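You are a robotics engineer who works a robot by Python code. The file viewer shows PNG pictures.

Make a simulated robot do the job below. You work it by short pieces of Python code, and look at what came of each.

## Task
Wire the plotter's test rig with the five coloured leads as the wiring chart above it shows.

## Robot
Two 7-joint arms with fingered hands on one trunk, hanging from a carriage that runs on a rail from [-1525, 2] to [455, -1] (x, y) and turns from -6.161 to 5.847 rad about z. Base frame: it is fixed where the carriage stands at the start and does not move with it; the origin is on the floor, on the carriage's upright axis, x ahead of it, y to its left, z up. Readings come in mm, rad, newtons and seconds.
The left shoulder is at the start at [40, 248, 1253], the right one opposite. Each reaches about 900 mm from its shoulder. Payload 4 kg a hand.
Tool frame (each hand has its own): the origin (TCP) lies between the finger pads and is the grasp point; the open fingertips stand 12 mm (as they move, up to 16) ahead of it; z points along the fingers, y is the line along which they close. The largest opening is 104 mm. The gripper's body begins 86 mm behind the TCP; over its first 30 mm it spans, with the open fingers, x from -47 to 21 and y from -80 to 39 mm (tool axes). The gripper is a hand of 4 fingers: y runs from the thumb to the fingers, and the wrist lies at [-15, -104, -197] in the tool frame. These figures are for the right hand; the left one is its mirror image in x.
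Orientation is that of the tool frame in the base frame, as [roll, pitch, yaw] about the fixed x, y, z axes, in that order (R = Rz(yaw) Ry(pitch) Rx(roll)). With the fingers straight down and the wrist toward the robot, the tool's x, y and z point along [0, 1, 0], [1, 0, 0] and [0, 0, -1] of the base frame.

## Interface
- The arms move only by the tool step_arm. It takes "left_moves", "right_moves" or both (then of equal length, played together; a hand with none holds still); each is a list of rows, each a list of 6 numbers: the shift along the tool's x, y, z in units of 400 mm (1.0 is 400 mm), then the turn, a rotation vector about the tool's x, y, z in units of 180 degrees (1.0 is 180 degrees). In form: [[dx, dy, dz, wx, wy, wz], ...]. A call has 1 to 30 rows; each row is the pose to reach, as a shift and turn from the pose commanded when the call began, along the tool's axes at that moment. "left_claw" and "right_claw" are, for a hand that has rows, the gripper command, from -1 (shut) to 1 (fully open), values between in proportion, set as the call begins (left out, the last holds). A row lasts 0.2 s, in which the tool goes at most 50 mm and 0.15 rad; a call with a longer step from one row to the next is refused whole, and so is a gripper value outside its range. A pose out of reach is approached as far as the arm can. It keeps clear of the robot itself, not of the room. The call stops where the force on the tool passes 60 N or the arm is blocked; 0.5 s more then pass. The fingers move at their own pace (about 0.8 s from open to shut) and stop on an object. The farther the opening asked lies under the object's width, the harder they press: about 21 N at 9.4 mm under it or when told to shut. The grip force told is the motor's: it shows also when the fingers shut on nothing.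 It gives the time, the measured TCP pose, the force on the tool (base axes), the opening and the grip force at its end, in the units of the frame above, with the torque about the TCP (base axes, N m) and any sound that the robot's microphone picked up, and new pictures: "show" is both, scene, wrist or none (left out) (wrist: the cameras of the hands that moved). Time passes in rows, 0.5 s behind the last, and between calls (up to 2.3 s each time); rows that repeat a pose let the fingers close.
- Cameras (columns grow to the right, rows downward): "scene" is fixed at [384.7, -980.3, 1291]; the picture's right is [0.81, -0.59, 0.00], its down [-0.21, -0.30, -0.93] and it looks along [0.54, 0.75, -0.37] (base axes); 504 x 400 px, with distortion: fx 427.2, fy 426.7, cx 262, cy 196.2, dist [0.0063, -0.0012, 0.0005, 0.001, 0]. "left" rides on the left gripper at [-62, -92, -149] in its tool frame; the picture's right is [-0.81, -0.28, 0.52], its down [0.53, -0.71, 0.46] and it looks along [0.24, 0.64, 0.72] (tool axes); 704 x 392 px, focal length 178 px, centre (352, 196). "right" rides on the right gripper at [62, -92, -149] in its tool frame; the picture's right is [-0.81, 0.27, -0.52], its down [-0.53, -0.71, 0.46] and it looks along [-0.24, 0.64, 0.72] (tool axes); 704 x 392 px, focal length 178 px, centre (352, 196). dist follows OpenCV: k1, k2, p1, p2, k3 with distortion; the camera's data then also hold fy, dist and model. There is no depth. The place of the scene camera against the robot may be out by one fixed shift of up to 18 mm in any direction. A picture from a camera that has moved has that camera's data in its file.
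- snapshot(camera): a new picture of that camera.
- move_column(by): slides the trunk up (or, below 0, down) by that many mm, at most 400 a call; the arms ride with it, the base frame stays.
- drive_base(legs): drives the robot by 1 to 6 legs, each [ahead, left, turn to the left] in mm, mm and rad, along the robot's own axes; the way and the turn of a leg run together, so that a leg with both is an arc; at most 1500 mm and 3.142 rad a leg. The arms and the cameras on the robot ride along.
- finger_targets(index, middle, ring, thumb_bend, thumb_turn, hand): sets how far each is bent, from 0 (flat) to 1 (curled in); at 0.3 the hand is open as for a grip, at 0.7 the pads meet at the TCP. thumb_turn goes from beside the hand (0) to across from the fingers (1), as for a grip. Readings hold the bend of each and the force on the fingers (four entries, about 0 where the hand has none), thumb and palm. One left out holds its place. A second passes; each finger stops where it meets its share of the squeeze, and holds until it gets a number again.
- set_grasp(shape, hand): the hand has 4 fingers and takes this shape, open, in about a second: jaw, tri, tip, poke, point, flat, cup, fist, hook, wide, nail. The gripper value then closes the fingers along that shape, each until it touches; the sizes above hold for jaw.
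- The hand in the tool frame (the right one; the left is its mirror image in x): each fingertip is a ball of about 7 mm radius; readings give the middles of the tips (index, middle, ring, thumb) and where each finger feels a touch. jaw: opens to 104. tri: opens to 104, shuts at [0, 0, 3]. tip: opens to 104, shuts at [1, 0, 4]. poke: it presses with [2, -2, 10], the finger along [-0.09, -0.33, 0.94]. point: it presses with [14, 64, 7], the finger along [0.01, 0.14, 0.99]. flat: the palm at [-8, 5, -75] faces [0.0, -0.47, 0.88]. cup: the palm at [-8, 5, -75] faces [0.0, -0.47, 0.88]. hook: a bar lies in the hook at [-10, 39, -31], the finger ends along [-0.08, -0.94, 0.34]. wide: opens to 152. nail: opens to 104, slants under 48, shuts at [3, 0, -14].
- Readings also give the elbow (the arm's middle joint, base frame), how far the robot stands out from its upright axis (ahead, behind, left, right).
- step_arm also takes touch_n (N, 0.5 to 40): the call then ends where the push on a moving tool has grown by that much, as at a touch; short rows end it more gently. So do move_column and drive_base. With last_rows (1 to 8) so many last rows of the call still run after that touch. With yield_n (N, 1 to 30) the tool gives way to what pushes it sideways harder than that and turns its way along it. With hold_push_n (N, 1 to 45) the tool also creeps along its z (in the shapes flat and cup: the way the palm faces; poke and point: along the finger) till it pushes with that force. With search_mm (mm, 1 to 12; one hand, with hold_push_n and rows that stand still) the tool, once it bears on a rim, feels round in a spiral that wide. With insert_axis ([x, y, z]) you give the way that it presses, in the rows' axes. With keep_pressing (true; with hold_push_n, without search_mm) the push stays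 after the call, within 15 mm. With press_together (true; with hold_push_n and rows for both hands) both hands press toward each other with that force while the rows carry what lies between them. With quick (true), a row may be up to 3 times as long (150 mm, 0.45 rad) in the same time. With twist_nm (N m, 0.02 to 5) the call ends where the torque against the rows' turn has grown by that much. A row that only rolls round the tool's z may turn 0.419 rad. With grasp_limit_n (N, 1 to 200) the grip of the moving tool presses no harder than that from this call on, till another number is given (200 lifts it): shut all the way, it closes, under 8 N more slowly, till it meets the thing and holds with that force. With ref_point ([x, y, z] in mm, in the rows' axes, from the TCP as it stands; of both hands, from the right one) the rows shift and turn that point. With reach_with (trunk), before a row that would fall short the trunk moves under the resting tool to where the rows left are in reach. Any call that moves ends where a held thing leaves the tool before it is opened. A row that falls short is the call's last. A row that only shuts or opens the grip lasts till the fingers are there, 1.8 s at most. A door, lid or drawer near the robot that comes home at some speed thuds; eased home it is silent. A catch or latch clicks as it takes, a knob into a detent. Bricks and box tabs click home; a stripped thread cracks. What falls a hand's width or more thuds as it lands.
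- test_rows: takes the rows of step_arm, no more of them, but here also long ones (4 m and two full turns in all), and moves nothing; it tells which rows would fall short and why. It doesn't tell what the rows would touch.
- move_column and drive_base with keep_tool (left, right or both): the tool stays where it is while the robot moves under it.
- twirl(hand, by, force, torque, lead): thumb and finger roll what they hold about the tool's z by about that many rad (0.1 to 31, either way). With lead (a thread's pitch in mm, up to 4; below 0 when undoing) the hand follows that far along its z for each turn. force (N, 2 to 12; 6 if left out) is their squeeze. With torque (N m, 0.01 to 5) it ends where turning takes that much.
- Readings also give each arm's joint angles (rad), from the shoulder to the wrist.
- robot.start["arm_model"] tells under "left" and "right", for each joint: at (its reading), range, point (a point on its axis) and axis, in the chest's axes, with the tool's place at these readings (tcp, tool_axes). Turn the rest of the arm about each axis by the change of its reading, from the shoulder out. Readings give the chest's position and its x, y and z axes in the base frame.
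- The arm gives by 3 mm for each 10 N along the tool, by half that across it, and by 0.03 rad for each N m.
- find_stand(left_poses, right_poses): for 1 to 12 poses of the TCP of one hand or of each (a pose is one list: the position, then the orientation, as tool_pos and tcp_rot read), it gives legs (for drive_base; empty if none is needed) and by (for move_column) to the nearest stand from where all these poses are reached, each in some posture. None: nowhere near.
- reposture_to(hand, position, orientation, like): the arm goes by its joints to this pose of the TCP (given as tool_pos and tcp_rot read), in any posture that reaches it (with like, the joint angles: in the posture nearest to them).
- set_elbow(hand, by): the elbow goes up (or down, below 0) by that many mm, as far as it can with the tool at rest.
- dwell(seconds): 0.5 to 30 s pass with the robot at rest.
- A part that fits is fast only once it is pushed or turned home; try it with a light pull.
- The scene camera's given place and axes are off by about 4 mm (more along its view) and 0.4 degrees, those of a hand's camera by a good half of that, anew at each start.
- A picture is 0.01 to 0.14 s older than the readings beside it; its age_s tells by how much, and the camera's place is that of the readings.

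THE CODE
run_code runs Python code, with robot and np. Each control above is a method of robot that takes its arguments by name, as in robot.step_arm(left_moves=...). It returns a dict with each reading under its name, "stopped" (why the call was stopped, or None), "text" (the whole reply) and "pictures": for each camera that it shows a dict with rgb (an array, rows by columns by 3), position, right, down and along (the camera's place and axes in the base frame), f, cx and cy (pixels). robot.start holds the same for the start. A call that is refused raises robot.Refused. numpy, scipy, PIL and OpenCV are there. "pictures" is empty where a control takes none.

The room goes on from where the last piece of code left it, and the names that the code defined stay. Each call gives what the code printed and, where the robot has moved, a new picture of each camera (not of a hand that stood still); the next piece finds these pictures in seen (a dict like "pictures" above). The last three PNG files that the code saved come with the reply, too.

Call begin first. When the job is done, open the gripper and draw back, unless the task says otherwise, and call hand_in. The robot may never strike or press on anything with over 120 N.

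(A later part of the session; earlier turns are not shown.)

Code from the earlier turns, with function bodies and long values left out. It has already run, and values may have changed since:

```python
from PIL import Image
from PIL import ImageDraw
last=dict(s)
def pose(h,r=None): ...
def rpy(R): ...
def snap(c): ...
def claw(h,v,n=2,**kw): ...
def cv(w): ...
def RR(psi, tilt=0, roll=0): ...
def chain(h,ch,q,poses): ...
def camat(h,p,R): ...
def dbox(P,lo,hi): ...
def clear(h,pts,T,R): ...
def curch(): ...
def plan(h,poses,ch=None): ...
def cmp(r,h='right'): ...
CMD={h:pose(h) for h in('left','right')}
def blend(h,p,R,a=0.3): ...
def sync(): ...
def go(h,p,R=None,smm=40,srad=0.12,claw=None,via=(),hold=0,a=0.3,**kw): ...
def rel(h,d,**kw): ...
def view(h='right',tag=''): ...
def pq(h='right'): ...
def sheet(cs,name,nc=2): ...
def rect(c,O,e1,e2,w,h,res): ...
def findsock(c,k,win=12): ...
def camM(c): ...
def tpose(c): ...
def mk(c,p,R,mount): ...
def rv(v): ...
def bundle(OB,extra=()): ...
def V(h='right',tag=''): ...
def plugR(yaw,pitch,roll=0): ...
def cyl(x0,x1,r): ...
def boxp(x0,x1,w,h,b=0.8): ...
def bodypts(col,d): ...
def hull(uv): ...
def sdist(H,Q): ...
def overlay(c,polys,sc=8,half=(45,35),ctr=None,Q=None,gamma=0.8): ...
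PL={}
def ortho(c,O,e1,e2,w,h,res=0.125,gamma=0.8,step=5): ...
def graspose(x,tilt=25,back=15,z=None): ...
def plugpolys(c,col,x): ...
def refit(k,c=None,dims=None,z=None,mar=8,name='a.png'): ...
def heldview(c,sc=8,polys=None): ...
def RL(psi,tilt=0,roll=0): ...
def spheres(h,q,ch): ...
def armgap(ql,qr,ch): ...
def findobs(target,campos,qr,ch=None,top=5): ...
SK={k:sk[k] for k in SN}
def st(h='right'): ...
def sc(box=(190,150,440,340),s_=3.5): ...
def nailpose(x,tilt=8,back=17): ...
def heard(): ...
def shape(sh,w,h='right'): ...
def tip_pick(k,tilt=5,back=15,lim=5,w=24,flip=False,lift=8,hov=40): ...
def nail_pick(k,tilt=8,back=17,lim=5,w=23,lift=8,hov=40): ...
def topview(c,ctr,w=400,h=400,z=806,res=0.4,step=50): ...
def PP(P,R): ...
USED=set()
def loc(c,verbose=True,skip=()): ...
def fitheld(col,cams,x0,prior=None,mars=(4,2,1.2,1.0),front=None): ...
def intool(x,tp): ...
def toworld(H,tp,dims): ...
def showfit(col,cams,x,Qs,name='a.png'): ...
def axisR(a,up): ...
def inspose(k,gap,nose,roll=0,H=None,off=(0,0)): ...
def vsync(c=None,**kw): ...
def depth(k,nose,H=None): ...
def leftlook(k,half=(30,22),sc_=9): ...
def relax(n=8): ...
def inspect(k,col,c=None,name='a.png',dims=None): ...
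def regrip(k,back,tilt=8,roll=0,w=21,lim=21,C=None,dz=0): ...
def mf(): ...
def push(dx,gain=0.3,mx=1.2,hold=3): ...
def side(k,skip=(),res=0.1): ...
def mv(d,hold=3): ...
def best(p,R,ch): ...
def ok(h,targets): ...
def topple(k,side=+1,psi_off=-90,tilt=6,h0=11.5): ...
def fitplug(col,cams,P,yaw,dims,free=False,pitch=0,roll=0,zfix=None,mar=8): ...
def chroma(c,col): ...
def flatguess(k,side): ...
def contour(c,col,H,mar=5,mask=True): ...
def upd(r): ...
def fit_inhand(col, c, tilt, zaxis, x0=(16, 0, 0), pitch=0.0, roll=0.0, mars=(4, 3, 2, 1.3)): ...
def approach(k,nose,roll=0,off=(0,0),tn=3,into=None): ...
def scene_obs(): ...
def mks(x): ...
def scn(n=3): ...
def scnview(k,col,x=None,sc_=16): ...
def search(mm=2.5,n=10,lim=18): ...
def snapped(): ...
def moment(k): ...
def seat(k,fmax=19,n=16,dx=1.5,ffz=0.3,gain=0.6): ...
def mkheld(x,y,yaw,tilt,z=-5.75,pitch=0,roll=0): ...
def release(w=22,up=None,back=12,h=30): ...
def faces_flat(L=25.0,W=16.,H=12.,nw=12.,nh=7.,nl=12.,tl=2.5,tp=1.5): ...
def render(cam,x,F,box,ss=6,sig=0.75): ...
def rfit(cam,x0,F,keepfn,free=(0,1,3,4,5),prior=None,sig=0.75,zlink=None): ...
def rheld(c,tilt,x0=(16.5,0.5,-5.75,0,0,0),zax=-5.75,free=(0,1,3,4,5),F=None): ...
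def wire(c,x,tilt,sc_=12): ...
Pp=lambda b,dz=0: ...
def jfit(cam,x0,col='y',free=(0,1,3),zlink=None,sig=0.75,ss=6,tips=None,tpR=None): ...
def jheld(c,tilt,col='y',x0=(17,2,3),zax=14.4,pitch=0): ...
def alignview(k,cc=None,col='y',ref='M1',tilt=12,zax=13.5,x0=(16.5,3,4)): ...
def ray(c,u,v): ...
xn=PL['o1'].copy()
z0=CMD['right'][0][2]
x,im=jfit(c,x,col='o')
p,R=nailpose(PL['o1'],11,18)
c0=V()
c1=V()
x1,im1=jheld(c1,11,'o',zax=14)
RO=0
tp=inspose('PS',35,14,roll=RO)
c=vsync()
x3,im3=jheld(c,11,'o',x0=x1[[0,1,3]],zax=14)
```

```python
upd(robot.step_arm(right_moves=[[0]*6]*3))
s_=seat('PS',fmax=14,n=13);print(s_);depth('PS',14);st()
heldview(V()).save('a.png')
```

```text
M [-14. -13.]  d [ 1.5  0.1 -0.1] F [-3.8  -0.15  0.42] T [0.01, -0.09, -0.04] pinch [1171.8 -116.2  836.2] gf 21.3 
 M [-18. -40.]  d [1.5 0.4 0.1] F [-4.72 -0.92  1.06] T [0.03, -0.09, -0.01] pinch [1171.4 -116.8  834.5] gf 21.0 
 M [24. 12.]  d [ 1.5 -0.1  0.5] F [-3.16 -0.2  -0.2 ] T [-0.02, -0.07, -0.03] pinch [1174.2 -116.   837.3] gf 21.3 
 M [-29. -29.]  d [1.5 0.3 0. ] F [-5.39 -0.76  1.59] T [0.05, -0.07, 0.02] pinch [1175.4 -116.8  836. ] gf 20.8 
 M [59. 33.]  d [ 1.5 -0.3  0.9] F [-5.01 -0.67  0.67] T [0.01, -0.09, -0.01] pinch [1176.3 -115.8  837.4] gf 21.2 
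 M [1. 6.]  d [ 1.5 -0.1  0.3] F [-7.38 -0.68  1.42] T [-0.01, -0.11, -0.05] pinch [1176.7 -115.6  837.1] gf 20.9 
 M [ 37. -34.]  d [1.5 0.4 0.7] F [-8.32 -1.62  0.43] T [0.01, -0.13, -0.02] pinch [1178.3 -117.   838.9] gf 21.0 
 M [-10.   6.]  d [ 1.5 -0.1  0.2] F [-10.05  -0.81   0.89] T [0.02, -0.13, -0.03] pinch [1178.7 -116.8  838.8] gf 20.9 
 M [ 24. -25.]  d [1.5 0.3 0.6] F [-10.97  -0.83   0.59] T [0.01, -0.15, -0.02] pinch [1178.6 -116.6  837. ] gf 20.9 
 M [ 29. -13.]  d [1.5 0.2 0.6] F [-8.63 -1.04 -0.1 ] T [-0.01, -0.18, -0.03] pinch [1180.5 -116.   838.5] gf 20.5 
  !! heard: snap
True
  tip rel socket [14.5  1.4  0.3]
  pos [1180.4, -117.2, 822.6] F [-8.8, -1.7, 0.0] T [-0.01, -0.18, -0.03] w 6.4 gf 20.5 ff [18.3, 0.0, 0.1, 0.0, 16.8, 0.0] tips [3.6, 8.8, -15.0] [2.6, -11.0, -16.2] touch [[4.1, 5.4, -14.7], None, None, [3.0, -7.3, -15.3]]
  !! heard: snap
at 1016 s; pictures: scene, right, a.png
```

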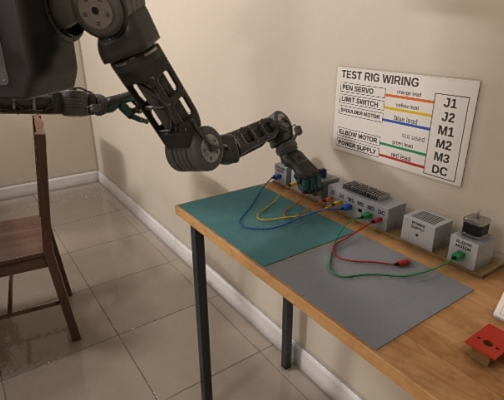

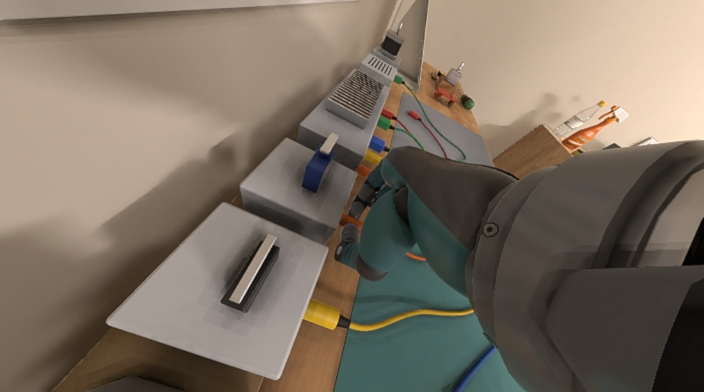

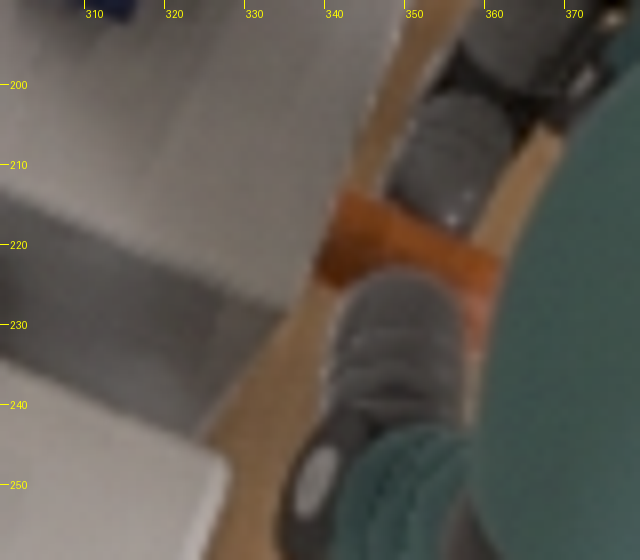

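```python
mv((1.5,0,0.3));release(w=20)
go('right',(1125,SK['PS'][1]-14,880),RR(0,8),smm=12,srad=0.08,hold=1);USED.add('PS')
inspect('PS','o')
p,R=nailpose(PL['rB'],10,17.5)
Hr=mkheld(17.5,2,0,10,z=13.7)
Ps=[(np.array([1090,-330,900.]),RR(0,8)),(p+[0,0,60],R),(p,R),inspose('PW',35,10,H=Hr),inspose('PW',-12,10,H=Hr)]
print(ok('right',Ps));plan('right',Ps)
```

```text
d [1.5 0.  0.3] F [-9.19 -1.54 -0.32] T [0.04, -0.11, -0.03] pinch [1181.1 -117.8  839.9] gf 20.7 
  d [-4.  -0.6 -1.3] F [-5.64 -0.76 -0.18] T [0.01, -0.07, 0.02] pinch [1180.6 -117.8  839.8] gf 20.9 
  d [-2.8 -0.3 -0.9] F [-1.88 -0.86  0.02] T [-0.02, -0.05, 0.01] pinch [1180.7 -116.1  839. ] gf 20.7 
  pos [1181.3, -116.7, 822.6] F [0.4, 0.3, 0.3] T [0.02, 0.02, -0.01] w 21.0 gf 0.0 ff [0.1, 0.1, 0.0, 0.1, 0.0, 0.0] tips [3.7, 16.9, -13.6] [3.0, -18.2, -15.6] touch [[4.0, 5.1, -13.4], None, None, [3.4, -7.4, -14.4]]
loc right [] [0. 0. 0. 0. 0. 0.] res None
True
   [1090. -330.  900.] [ 0.07  0.06  1.01  1.84 -0.62 -1.62  1.27] 0.0 elb [ 716. -150. 1000.] wr [1048. -226. 1093.] 116 kn
   [1105.527 -497.569  857.064] [ 0.18  0.31  1.36  1.38 -0.67 -1.36  1.3 ] 0.0 elb [ 789. -191. 1026.] wr [1084. -384. 1049.] 78 kn
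   [1105.527 -497.569  797.064] [ 0.18  0.31  1.38  1.21 -0.71 -1.21  1.4 ] 0.0 elb [ 791. -191. 1027.] wr [1083. -384.  989.] 18 kn
   [1134.068 -468.722  822.461] [ 0.17  0.27  1.33  1.33 -0.6  -1.18  1.17] 0.0 elb [ 782. -184. 1022.] wr [1085. -364. 1014.] 43 kn
   [1181.068 -468.722  822.461] [ 0.25  0.41  1.28  1.11 -0.65 -1.14  1.24] 0.0 elb [ 823. -197. 1045.] wr [1132. -364. 1014.] 2 kn
at 1024 s; pictures: scene, right, a.png
```

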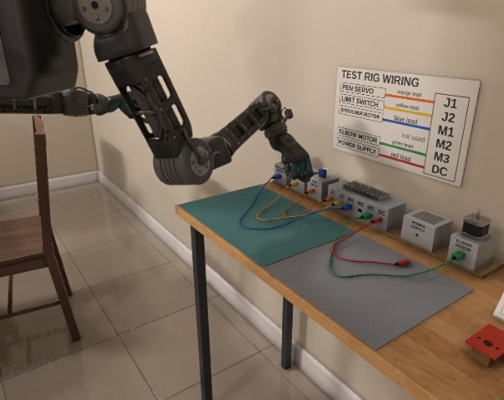

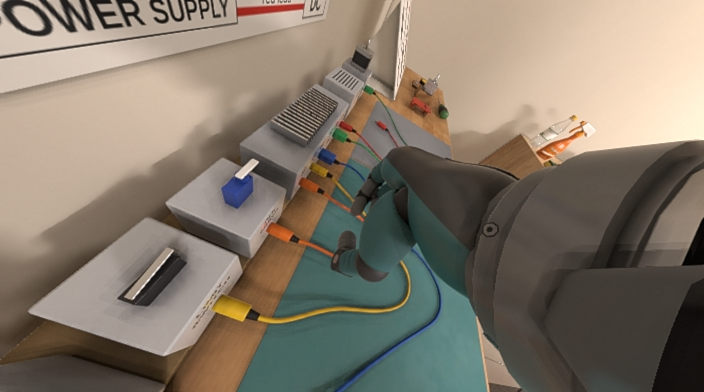

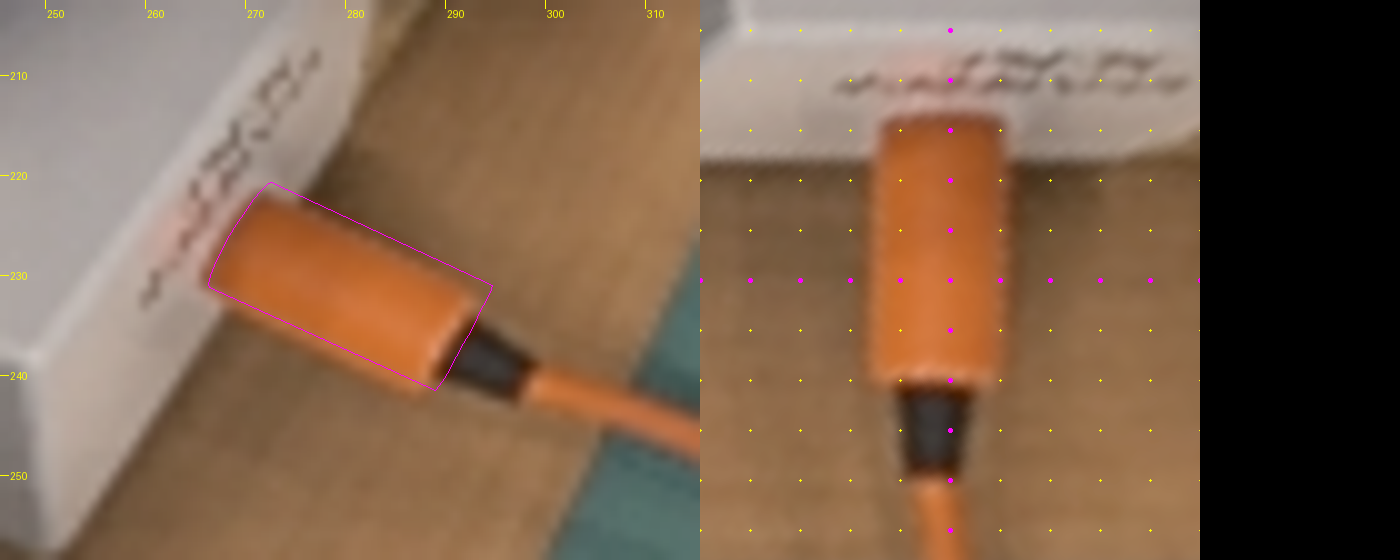

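```python
go('right',p+[0,0,24],R,via=Ps[:2],smm=22,claw=cv(22),hold=1);pq()
c=vsync();x,im=jfit(c,PL['rB'],col='r');x,im=jfit(c,x,col='r');print(x.round(1));PL['rB']=x
p,R=nailpose(PL['rB'],10,18)
go('right',p+[0,0,8],R,smm=3,touch_n=2,a=0);st()
go('right',p+[0,0,-6],R,smm=1.5,touch_n=2);st();c0=V()
sheet([im,overlay(c0,[],ctr=(345,215),sc=6,half=(60,50))],'a.png')
```

```text
right [1104.7 -499.4  820.4] q [-0.23, 0.466, 1.004, 1.281, -0.204, -1.435, 1.702] elb [743.2, -296.1, 1044.2] clr 41 kn F [-0.1, 0.7, -0.1] w 22.5
loc right ['PW'] [-0.38 -0.8   0.08  0.05 -0.06 -0.18] res 0.012
  vis-cmd [-1.62 -1.49 -0.31] [ 4.  -0.8 -0.7]
[1121.9 -501.8  808.7  -15.9    0.     0.    26.    11.8   11.8]
  pos [1106.1, -496.8, 804.2] F [-0.5, -0.1, -0.5] T [0.0, -0.01, 0.01] w 22.5 gf 0.1 ff [0.0, 0.1, 0.0, 0.1, 0.0, 0.0] tips [3.3, 17.9, -13.4] [2.9, -19.1, -14.8] touch [[4.0, 5.1, -13.4], None, None, [3.4, -7.4, -14.4]]
STOP stopped in row 10 (right hand): the force on the tool changed by as much as was asked; the commanded pose now lies on the row's line, as far along as the tool got
  pos [1107.7, -495.5, 795.1] F [0.4, 0.3, 2.0] T [0.0, -0.03, 0.07] w 22.2 gf 0.1 ff [0.0, 0.1, 0.0, 0.0, 1.6, 0.0] tips [1.1, 18.4, -13.5] [2.9, -19.1, -14.8] touch [None, None, None, [-2.2, -20.4, -7.1]]
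at 1033 s; pictures: scene, right, a.png
```

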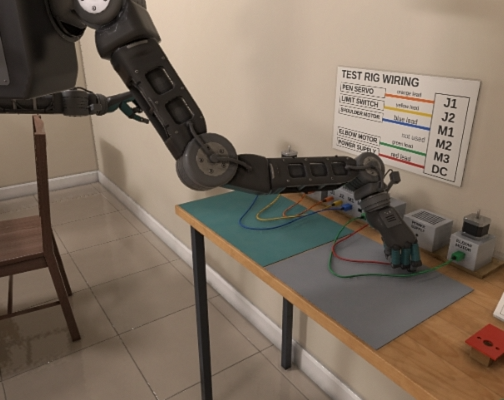

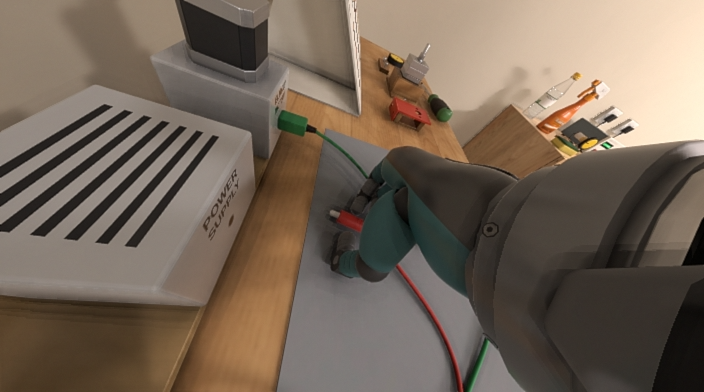

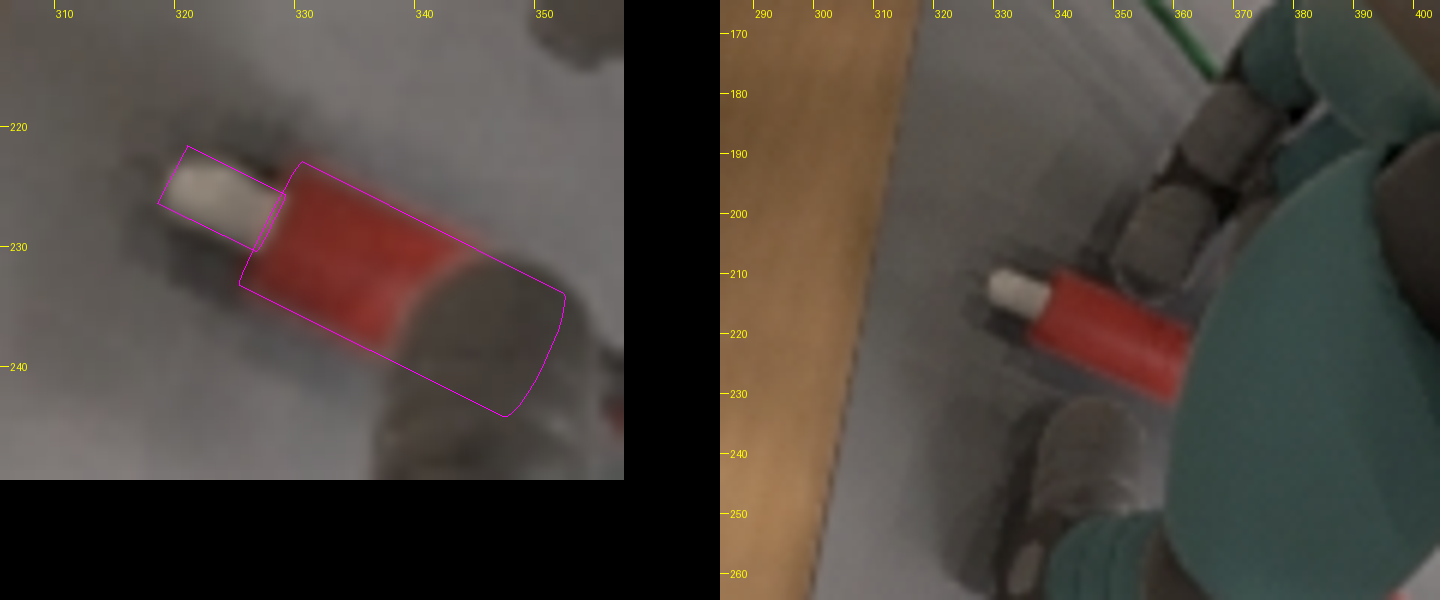

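```python
rel('right',(0,0,2.5),smm=2);rel('right',(-3.5,0.2,0),smm=2,hold=1);rel('right',(0,0,-6),smm=1.5,touch_n=2);st()
upd(robot.step_arm(right_moves=[[0]*6]*5,right_claw=-1,grasp_limit_n=5,hold_push_n=3));st();sync()
c1=V();x1,im1=jheld(c1,10,'r',zax=13.7);print('z axis',808.5-c1['tp'][0][2])
upd(robot.step_arm(right_moves=[[0]*6]*3,right_claw=-1,grasp_limit_n=11));st()
rel('right',(0,0,18),smm=3.5);st()
HELD=intool(x1,(np.zeros(3),RR(0,10)));RO=0
tp=inspose('PW',40,10,roll=RO)
assert ok('right',[tp,inspose('PW',-10,10,roll=RO)])
go('right',*tp,smm=4,srad=0.04,hold=2);st();pq()
c=vsync();x3,im3=jheld(c,10,'r',x0=x1[[0,1,3]],zax=13.7)
sheet([im1,im3],'b.png')
```

```text
STOP stopped in row 3 (right hand): the force on the tool changed by as much as was asked; the commanded pose now lies on the row's line, as far along as the tool got
  pos [1102.8, -494.6, 796.2] F [0.0, -0.1, 1.3] T [-0.01, -0.04, -0.02] w 21.9 gf 0.1 ff [0.0, 0.0, 0.1, 0.0, 0.7, 0.1] tips [1.1, 18.4, -13.5] [2.0, -18.7, -14.8] touch [None, None, None, [-1.8, -20.1, -6.9]]
  pos [1102.6, -495.0, 794.4] F [-0.7, 0.3, 4.0] T [-0.02, -0.04, -0.01] w 7.4 gf 5.0 ff [4.7, 0.0, 0.1, 0.1, 5.9, 0.0] tips [4.1, 9.4, -13.9] [2.2, -13.8, -15.5] touch [[4.1, 5.2, -11.9], None, None, [2.1, -8.0, -12.8]]
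  jheld [20.5  3.  13.7  1.6  0.   0. ] y at pinch 2.5 tip y 3.3 mid 2.2
z axis 13.738333365961921
  pos [1102.7, -495.0, 794.3] F [-0.6, 1.1, 2.3] T [0.02, -0.03, 0.03] w 6.6 gf 11.0 ff [9.1, 0.0, 0.1, 0.1, 10.3, 0.0] tips [4.1, 9.4, -13.9] [2.2, -13.8, -15.5] touch [[4.6, 4.4, -13.8], None, None, [2.0, -8.4, -12.5]]
  pos [1102.8, -495.6, 811.5] F [0.5, -1.4, -0.1] T [0.03, 0.01, 0.02] w 5.7 gf 11.2 ff [8.6, 0.0, 0.1, 0.1, 8.7, 0.0] tips [4.1, 9.4, -13.9] [2.2, -13.8, -15.5] touch [[4.4, 3.9, -13.0], None, None, [3.0, -7.9, -14.7]]
  pos [1126.3, -471.5, 822.4] F [1.0, 0.1, 0.0] T [0.0, 0.01, 0.03] w 5.7 gf 11.3 ff [8.6, 0.0, 0.1, 0.1, 8.6, 0.1] tips [4.1, 9.4, -13.9] [2.2, -13.8, -15.5] touch [[3.7, 4.1, -13.0], None, None, [3.5, -7.5, -14.0]]
right [1126.3 -471.5  822.4] q [-0.258, 0.456, 0.939, 1.344, -0.169, -1.361, 1.592] elb [736.0, -299.4, 1043.1] clr 44 kn F [1.0, 0.1, 0.0] w 5.7
loc right ['PW'] [ 0.22  0.05  0.02 -0.    0.01  0.01] res 0.0
  vis-cmd [-0.55 -0.88 -0.18] [-1.4  0.9 -3.5]
  jheld [20.7  3.7 13.7  5.6  0.   0. ] y at pinch 1.6 tip y 4.6 mid 2.2
at 1042 s; pictures: scene, right, b.png
```

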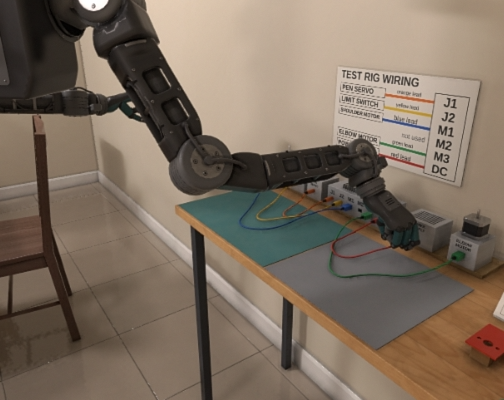

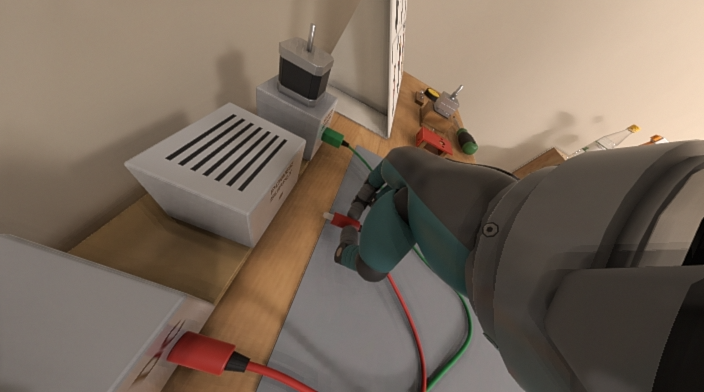

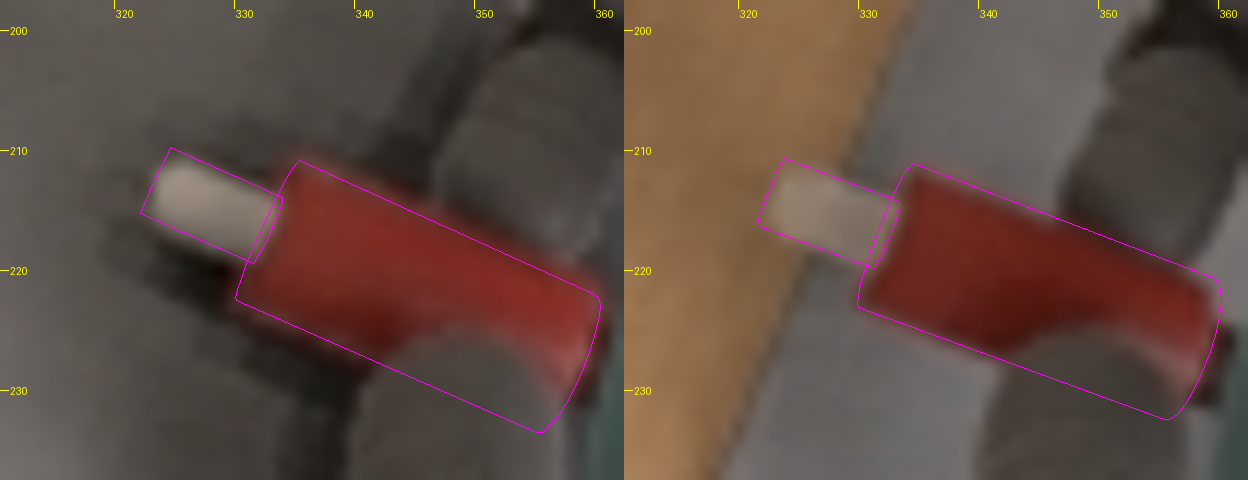

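```python
x3[3]=3.5;x3[1]=3.8
HELD=intool(x3,(np.zeros(3),RR(0,10)))
approach('PW',10,roll=0,off=(-0.4,0.2),tn=2.2)
```

```text
tip rel socket [-2.8  2.5  0.5]
STOP stopped in row 8 (right hand): the force on the tool changed by as much as was asked; the commanded pose now lies on the row's line, as far along as the tool got
  pos [1168.6, -468.3, 821.3] F [-0.7, 0.8, -0.7] T [-0.02, -0.01, 0.0] w 6.3 gf 11.1 ff [9.5, 0.1, 0.0, 0.1, 10.2, 0.0] tips [3.7, 8.6, -14.0] [2.5, -13.0, -15.0] touch [[2.3, 3.2, -13.2], None, None, [2.8, -7.5, -14.3]]
  tip rel socket [ 2.9  0.9 -1.1]
at 1046 s; pictures: scene, right, a.png
```

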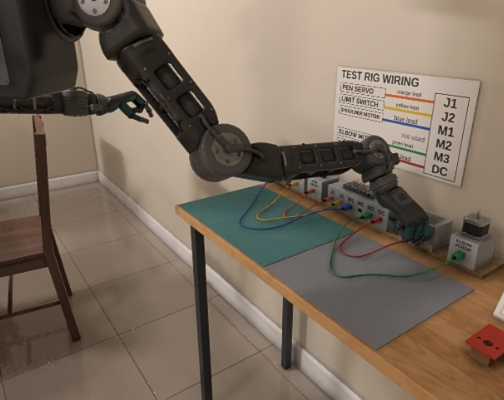

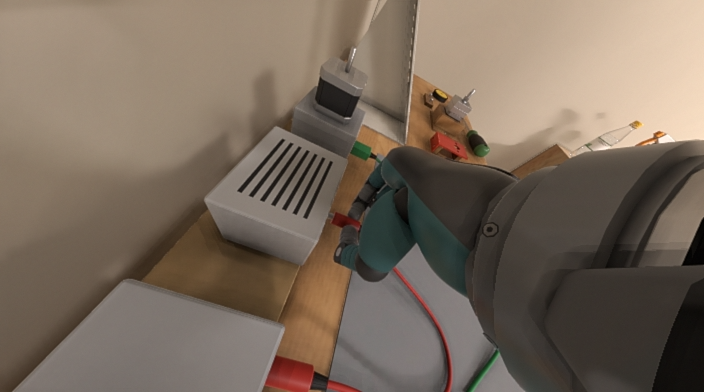

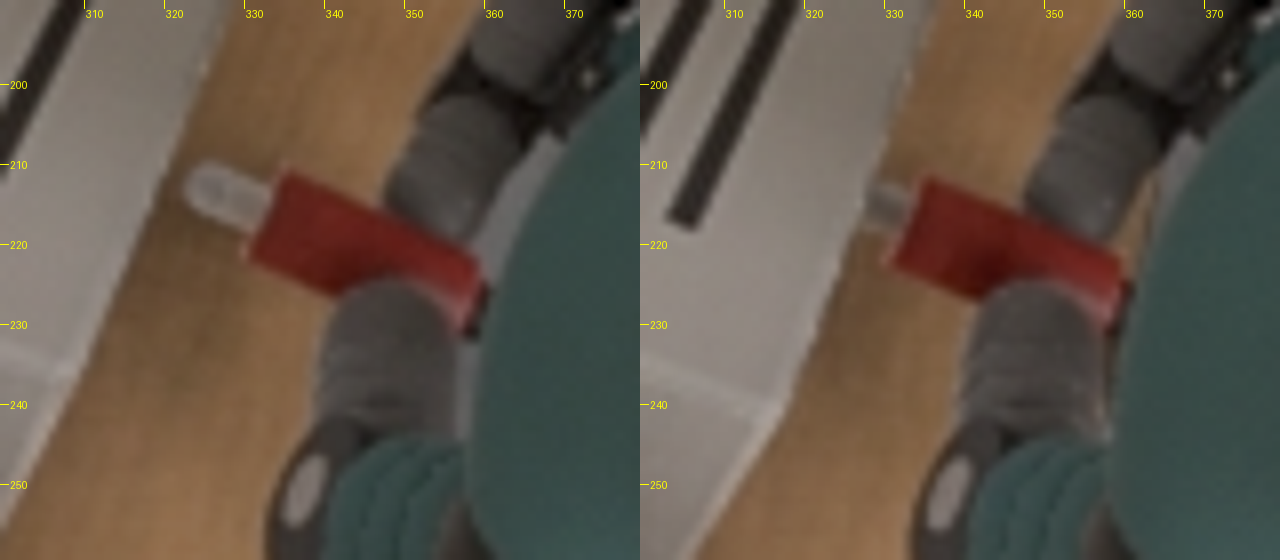

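```python
upd(robot.step_arm(right_moves=[[0]*6]*3))
s_=seat('PW',fmax=14,n=12);print(s_);depth('PW',10);st()
heldview(V()).save('a.png')
```

```text
M [-42. -34.]  d [ 1.5  0.3 -0.3] F [-3.14 -0.64  0.66] T [-0.02, -0.07, -0.02] pinch [1170.8 -466.9  837.3] gf 21.3 
 M [-6. -4.]  d [1.5 0.  0.2] F [-3.88 -0.37  0.38] T [0.01, -0.09, -0.01] pinch [1171.7 -466.8  836.4] gf 21.4 
 M [-22.  -4.]  d [1.5 0.  0.1] F [-5.25 -0.38  0.63] T [0.0, -0.06, -0.05] pinch [1172.2 -467.7  836.5] gf 20.8 
 M [ 34. -52.]  d [1.5 0.5 0.6] F [-6.24  0.18  0.64] T [0.03, -0.1, 0.02] pinch [1173.5 -465.9  836.1] gf 21.3 
 M [11. 10.]  d [ 1.5 -0.1  0.4] F [-8.02  0.46  0.14] T [0.0, -0.15, 0.03] pinch [1174.  -466.   836.1] gf 21.4 
 M [-27.  10.]  d [ 1.5 -0.1  0. ] F [-9.96  0.18  0.88] T [-0.02, -0.19, 0.01] pinch [1173.4 -466.2  836.5] gf 21.0 
 M [-18.  -6.]  d [1.5 0.1 0.1] F [-10.58   0.52   1.05] T [-0.01, -0.18, 0.06] pinch [1173.6 -466.1  836.4] gf 20.8 
 M [ 5. 33.]  d [ 1.5 -0.3  0.3] F [-12.01  -0.14   1.23] T [-0.01, -0.22, 0.03] pinch [1174.9 -466.4  836.2] gf 21.1 
 M [-8. 16.]  d [ 1.5 -0.2  0.2] F [-13.74   1.18   1.12] T [-0.04, -0.24, 0.05] pinch [1175.7 -468.2  835.3] gf 21.4 
 M [  2. -18.]  d [1.5 0.2 0.3] F [-11.82   1.47   1.89] T [-0.02, -0.2, 0.04] pinch [1178.4 -467.   838.4] gf 20.8 
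  !! heard: snap
True
  tip rel socket [12.   0.6  1.2]
  pos [1177.6, -468.5, 823.7] F [-12.3, 1.7, 3.0] T [-0.02, -0.2, 0.04] w 5.5 gf 20.8 ff [19.9, 0.0, 0.1, 0.0, 21.5, 0.1] tips [3.7, 8.6, -14.0] [2.8, -11.8, -14.7] touch [[2.6, 3.7, -12.4], None, None, [2.9, -7.6, -13.7]]
  !! heard: snap
at 1059 s; pictures: scene, right, a.png
```

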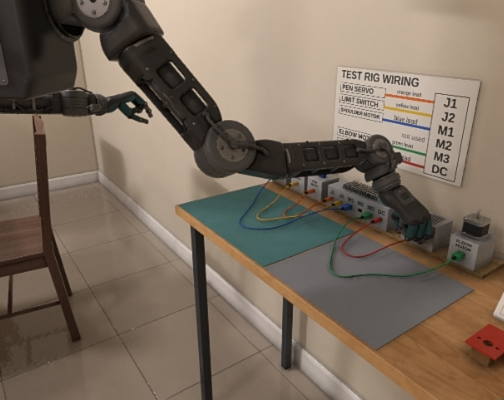

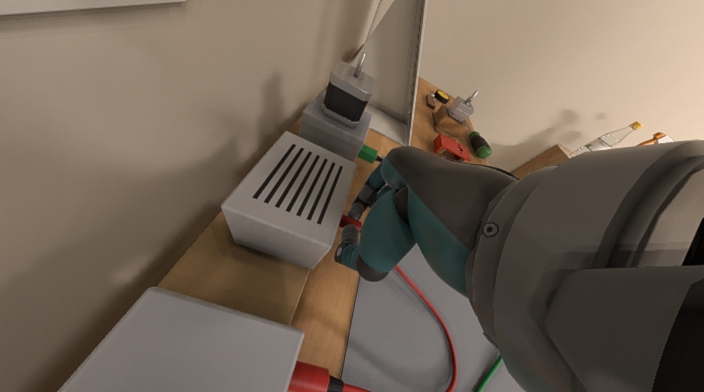

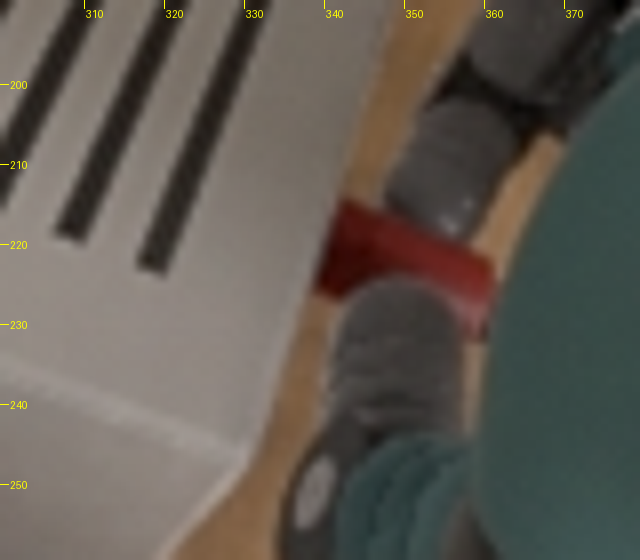

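```python
mv((1.5,0,0.3));release(w=21);USED.add('PW')
cols={'EL':'g','PW':'r','DC':'r','M3':'g','M1':'b','J2':'y','J1':'o','PS':'o','LS':'y','SH':'b'}
ims=[];first=True
for k in ['PW','EL','DC','M3','M1','J2','J1','PS','LS','SH']:
    tp=(np.array([1125,SK[k][1]-(14 if k!='EL' else 14),885]),RR(0,8))
    if not ok('right',[tp]): print('skip',k);continue
    go('right',*tp,smm=12 if first else 25,hold=2);first=False;heard()
    c=V();b=ortho(c,SK[k]+[-15,0,0],(0,-1,0),(-1,0,0),38,56,res=0.1);b=Image.fromarray(np.array(b));ImageDraw.Draw(b).text((5,5),k,fill=(255,255,255));ims.append(b)
sheet(ims,'a.png',nc=5)
```

```text
d [1.5 0.  0.3] F [-13.03   1.99   1.89] T [0.0, -0.19, 0.04] pinch [1178.5 -467.1  838.5] gf 20.7 
  d [-4.   0.8 -0.4] F [-6.85 -1.64 -0.01] T [0.01, -0.11, 0.05] pinch [1179.2 -466.1  836.8] gf 21.2 
  d [-3.4 -0.7 -1. ] F [-3.04 -0.21  0.13] T [-0.03, -0.06, 0.03] pinch [1178.7 -466.2  836.7] gf 21.2 
  d [-1.5 -0.1 -0.4] F [-0.43 -0.52 -1.  ] T [0.04, -0.02, 0.05] pinch [1178.1 -466.4  837.8] gf 20.4 
  pos [1176.7, -468.3, 822.9] F [0.8, -0.2, 0.6] T [0.02, 0.03, 0.01] w 22.6 gf 0.1 ff [0.1, 0.0, 0.1, 0.1, 0.0, 0.1] tips [2.3, 18.1, -14.5] [2.8, -18.9, -14.8] touch [[3.7, 3.3, -12.4], None, None, [4.2, -8.0, -13.5]]
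at 1079 s; pictures: scene, right, a.png
```

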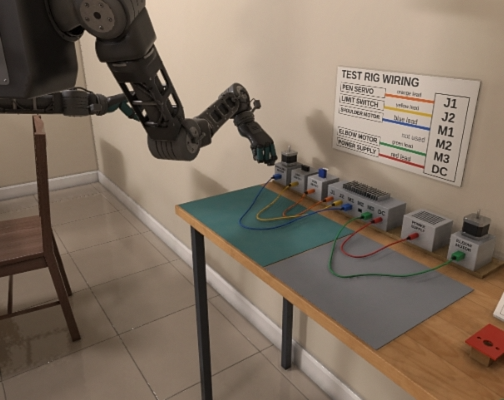

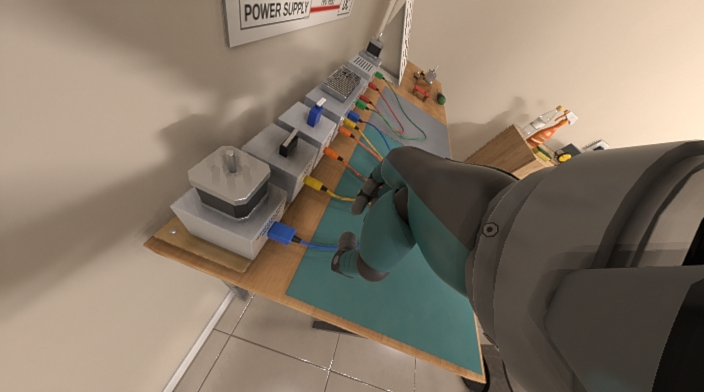

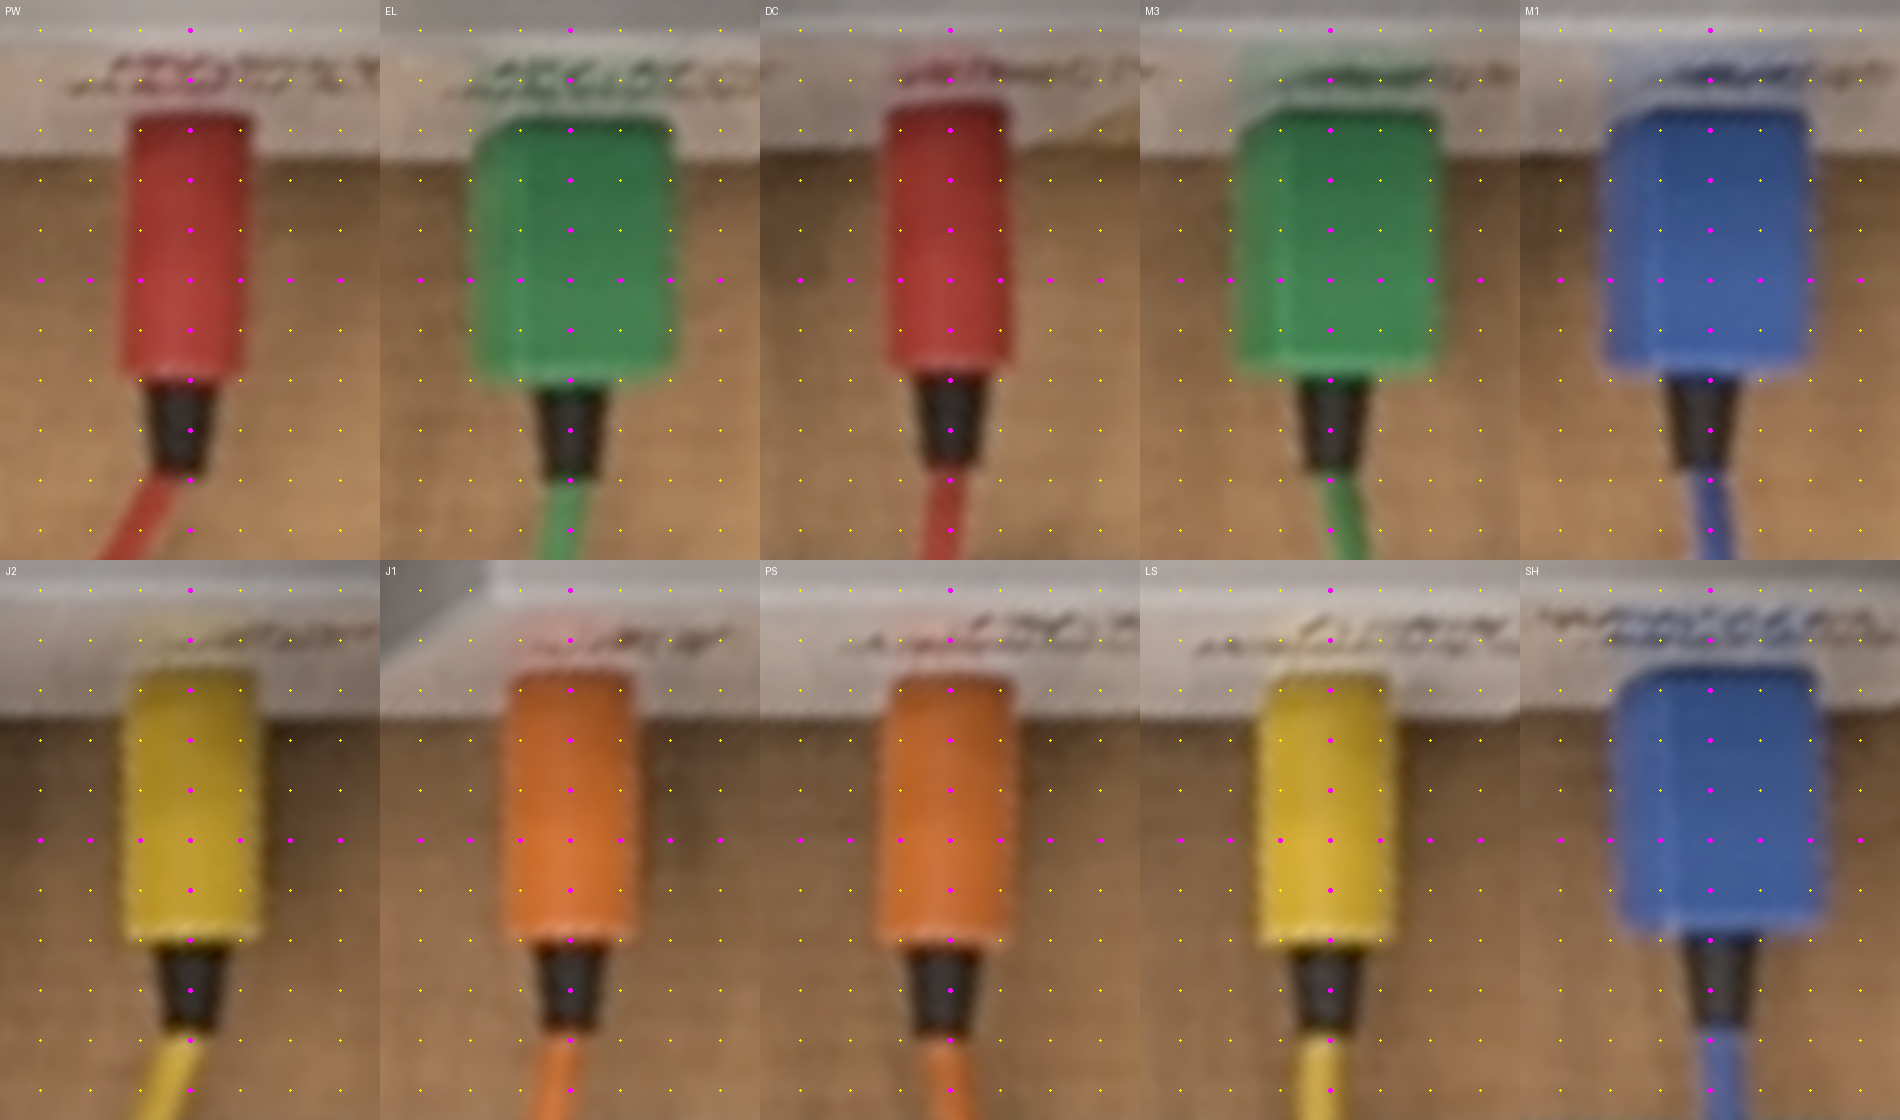

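```python
tp=(np.array([990,-290,980.]),RR(35,22))
via=[(np.array([1070,-60,960.]),RR(12,10))]
assert ok('right',via+[tp])
go('right',*tp,via=via,smm=25,hold=2);c=V()
a=ortho(c,(1197,-270,850),(0,-1,0),(0,0,-1),700,110,res=0.4)
Image.fromarray(np.array(a)).save('a.png')
tp=(np.array([900,-400,1020.]),RR(45,22))
assert ok('right',[tp])
go('right',*tp,smm=25,hold=1)
for h in ('right','left'):
    upd(robot.set_grasp(shape='jaw',hand=h));claw(h,1.0,4)
upd(robot.dwell(seconds=5));heard();st();print(pose('left')[0],last['left_gripper_width'] if 'left_gripper_width' in last else '')
sc((200,50,500,360),4).save('b.png')
```

```text
pos [899.1, -399.1, 1020.2] F [1.2, 0.8, 0.1] T [-0.01, -0.03, -0.02] w 95.6 gf 0.0 ff [0.0, 0.0, 0.1, 0.0, 0.0, 0.1] tips [5.2, 57.4, 2.8] [-0.5, -59.3, 1.4] touch [[3.7, 3.3, -12.4], None, None, [4.2, -8.0, -13.5]]
[ 901.8  364.4 1006.6]
at 1096 s; pictures: scene, right, left, a.png, b.png
```

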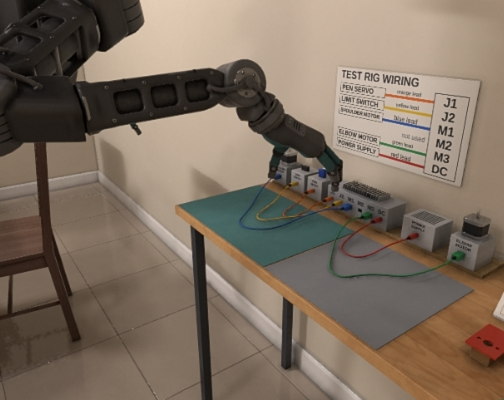

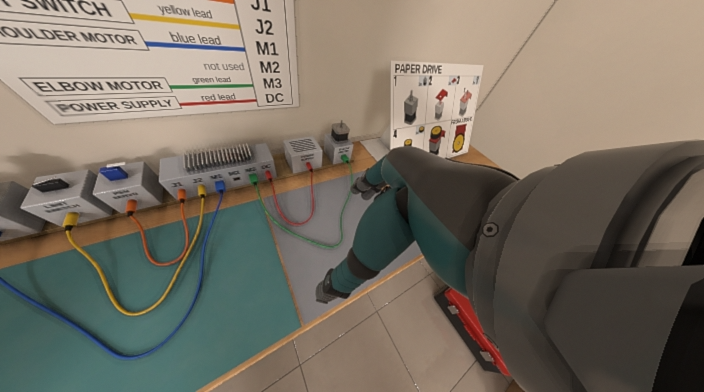

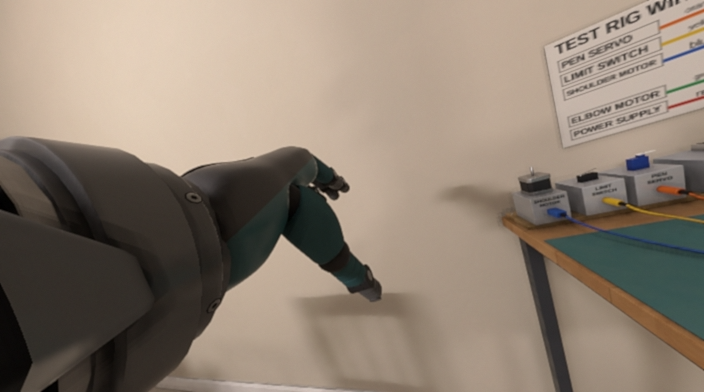

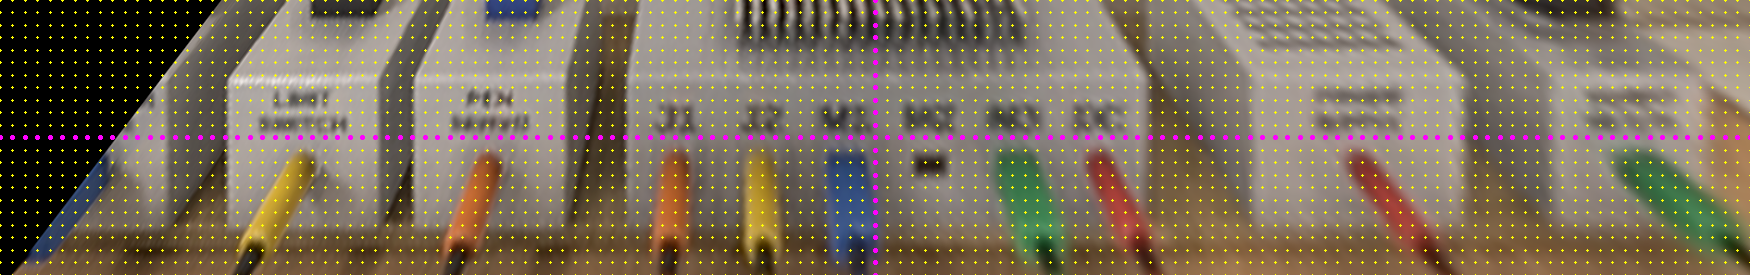

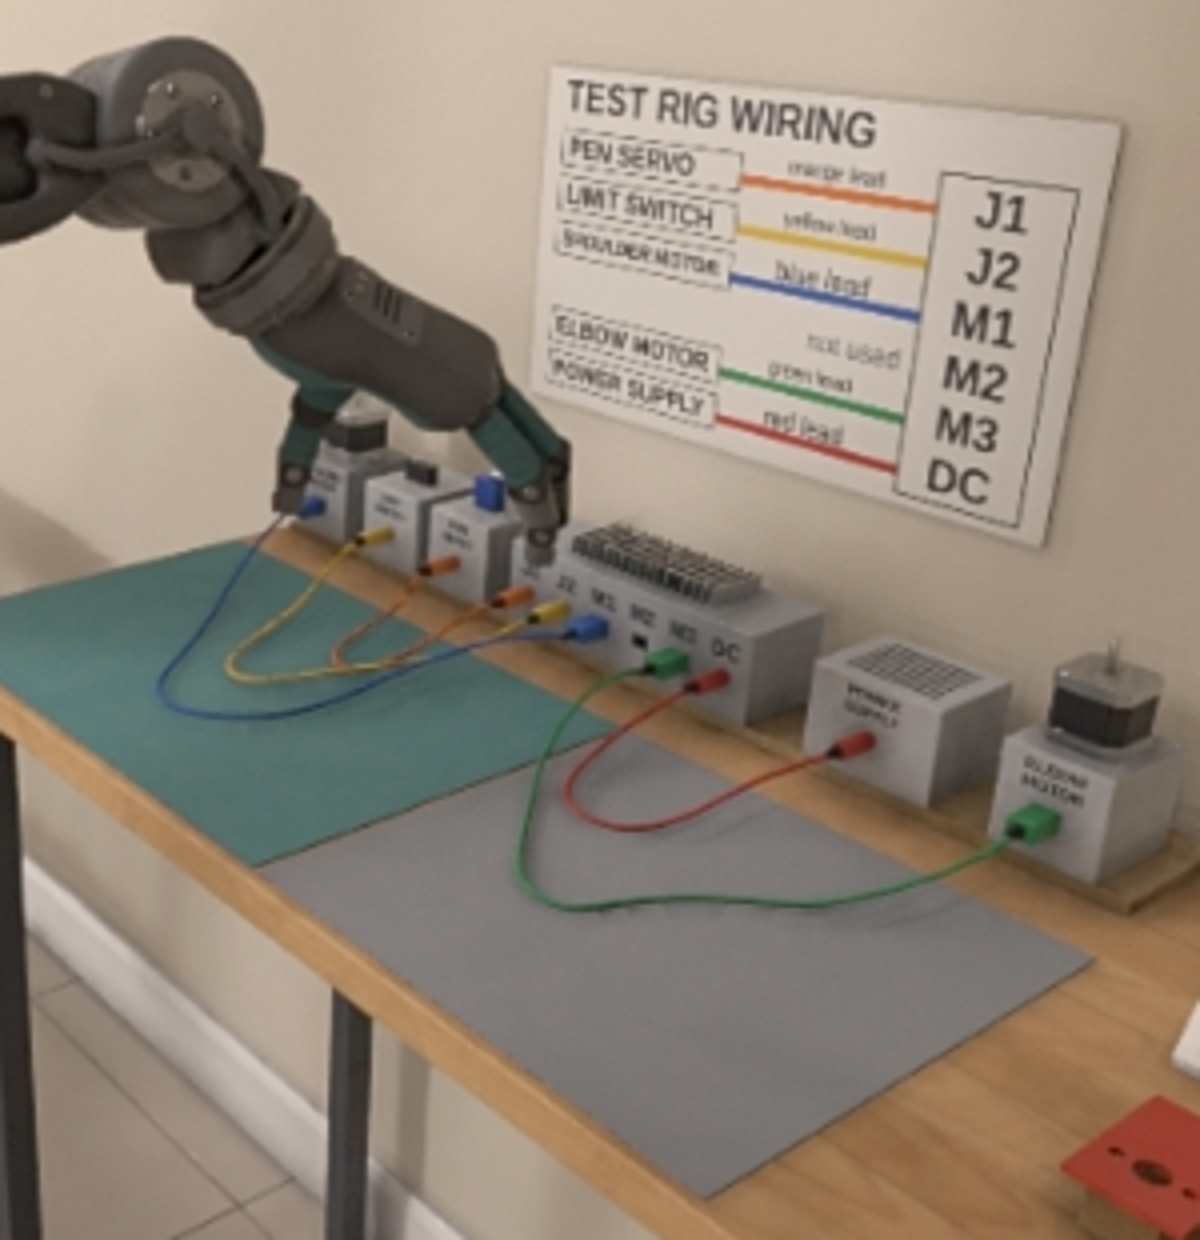

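Request:
hand_in()

```text
Handed in.
```

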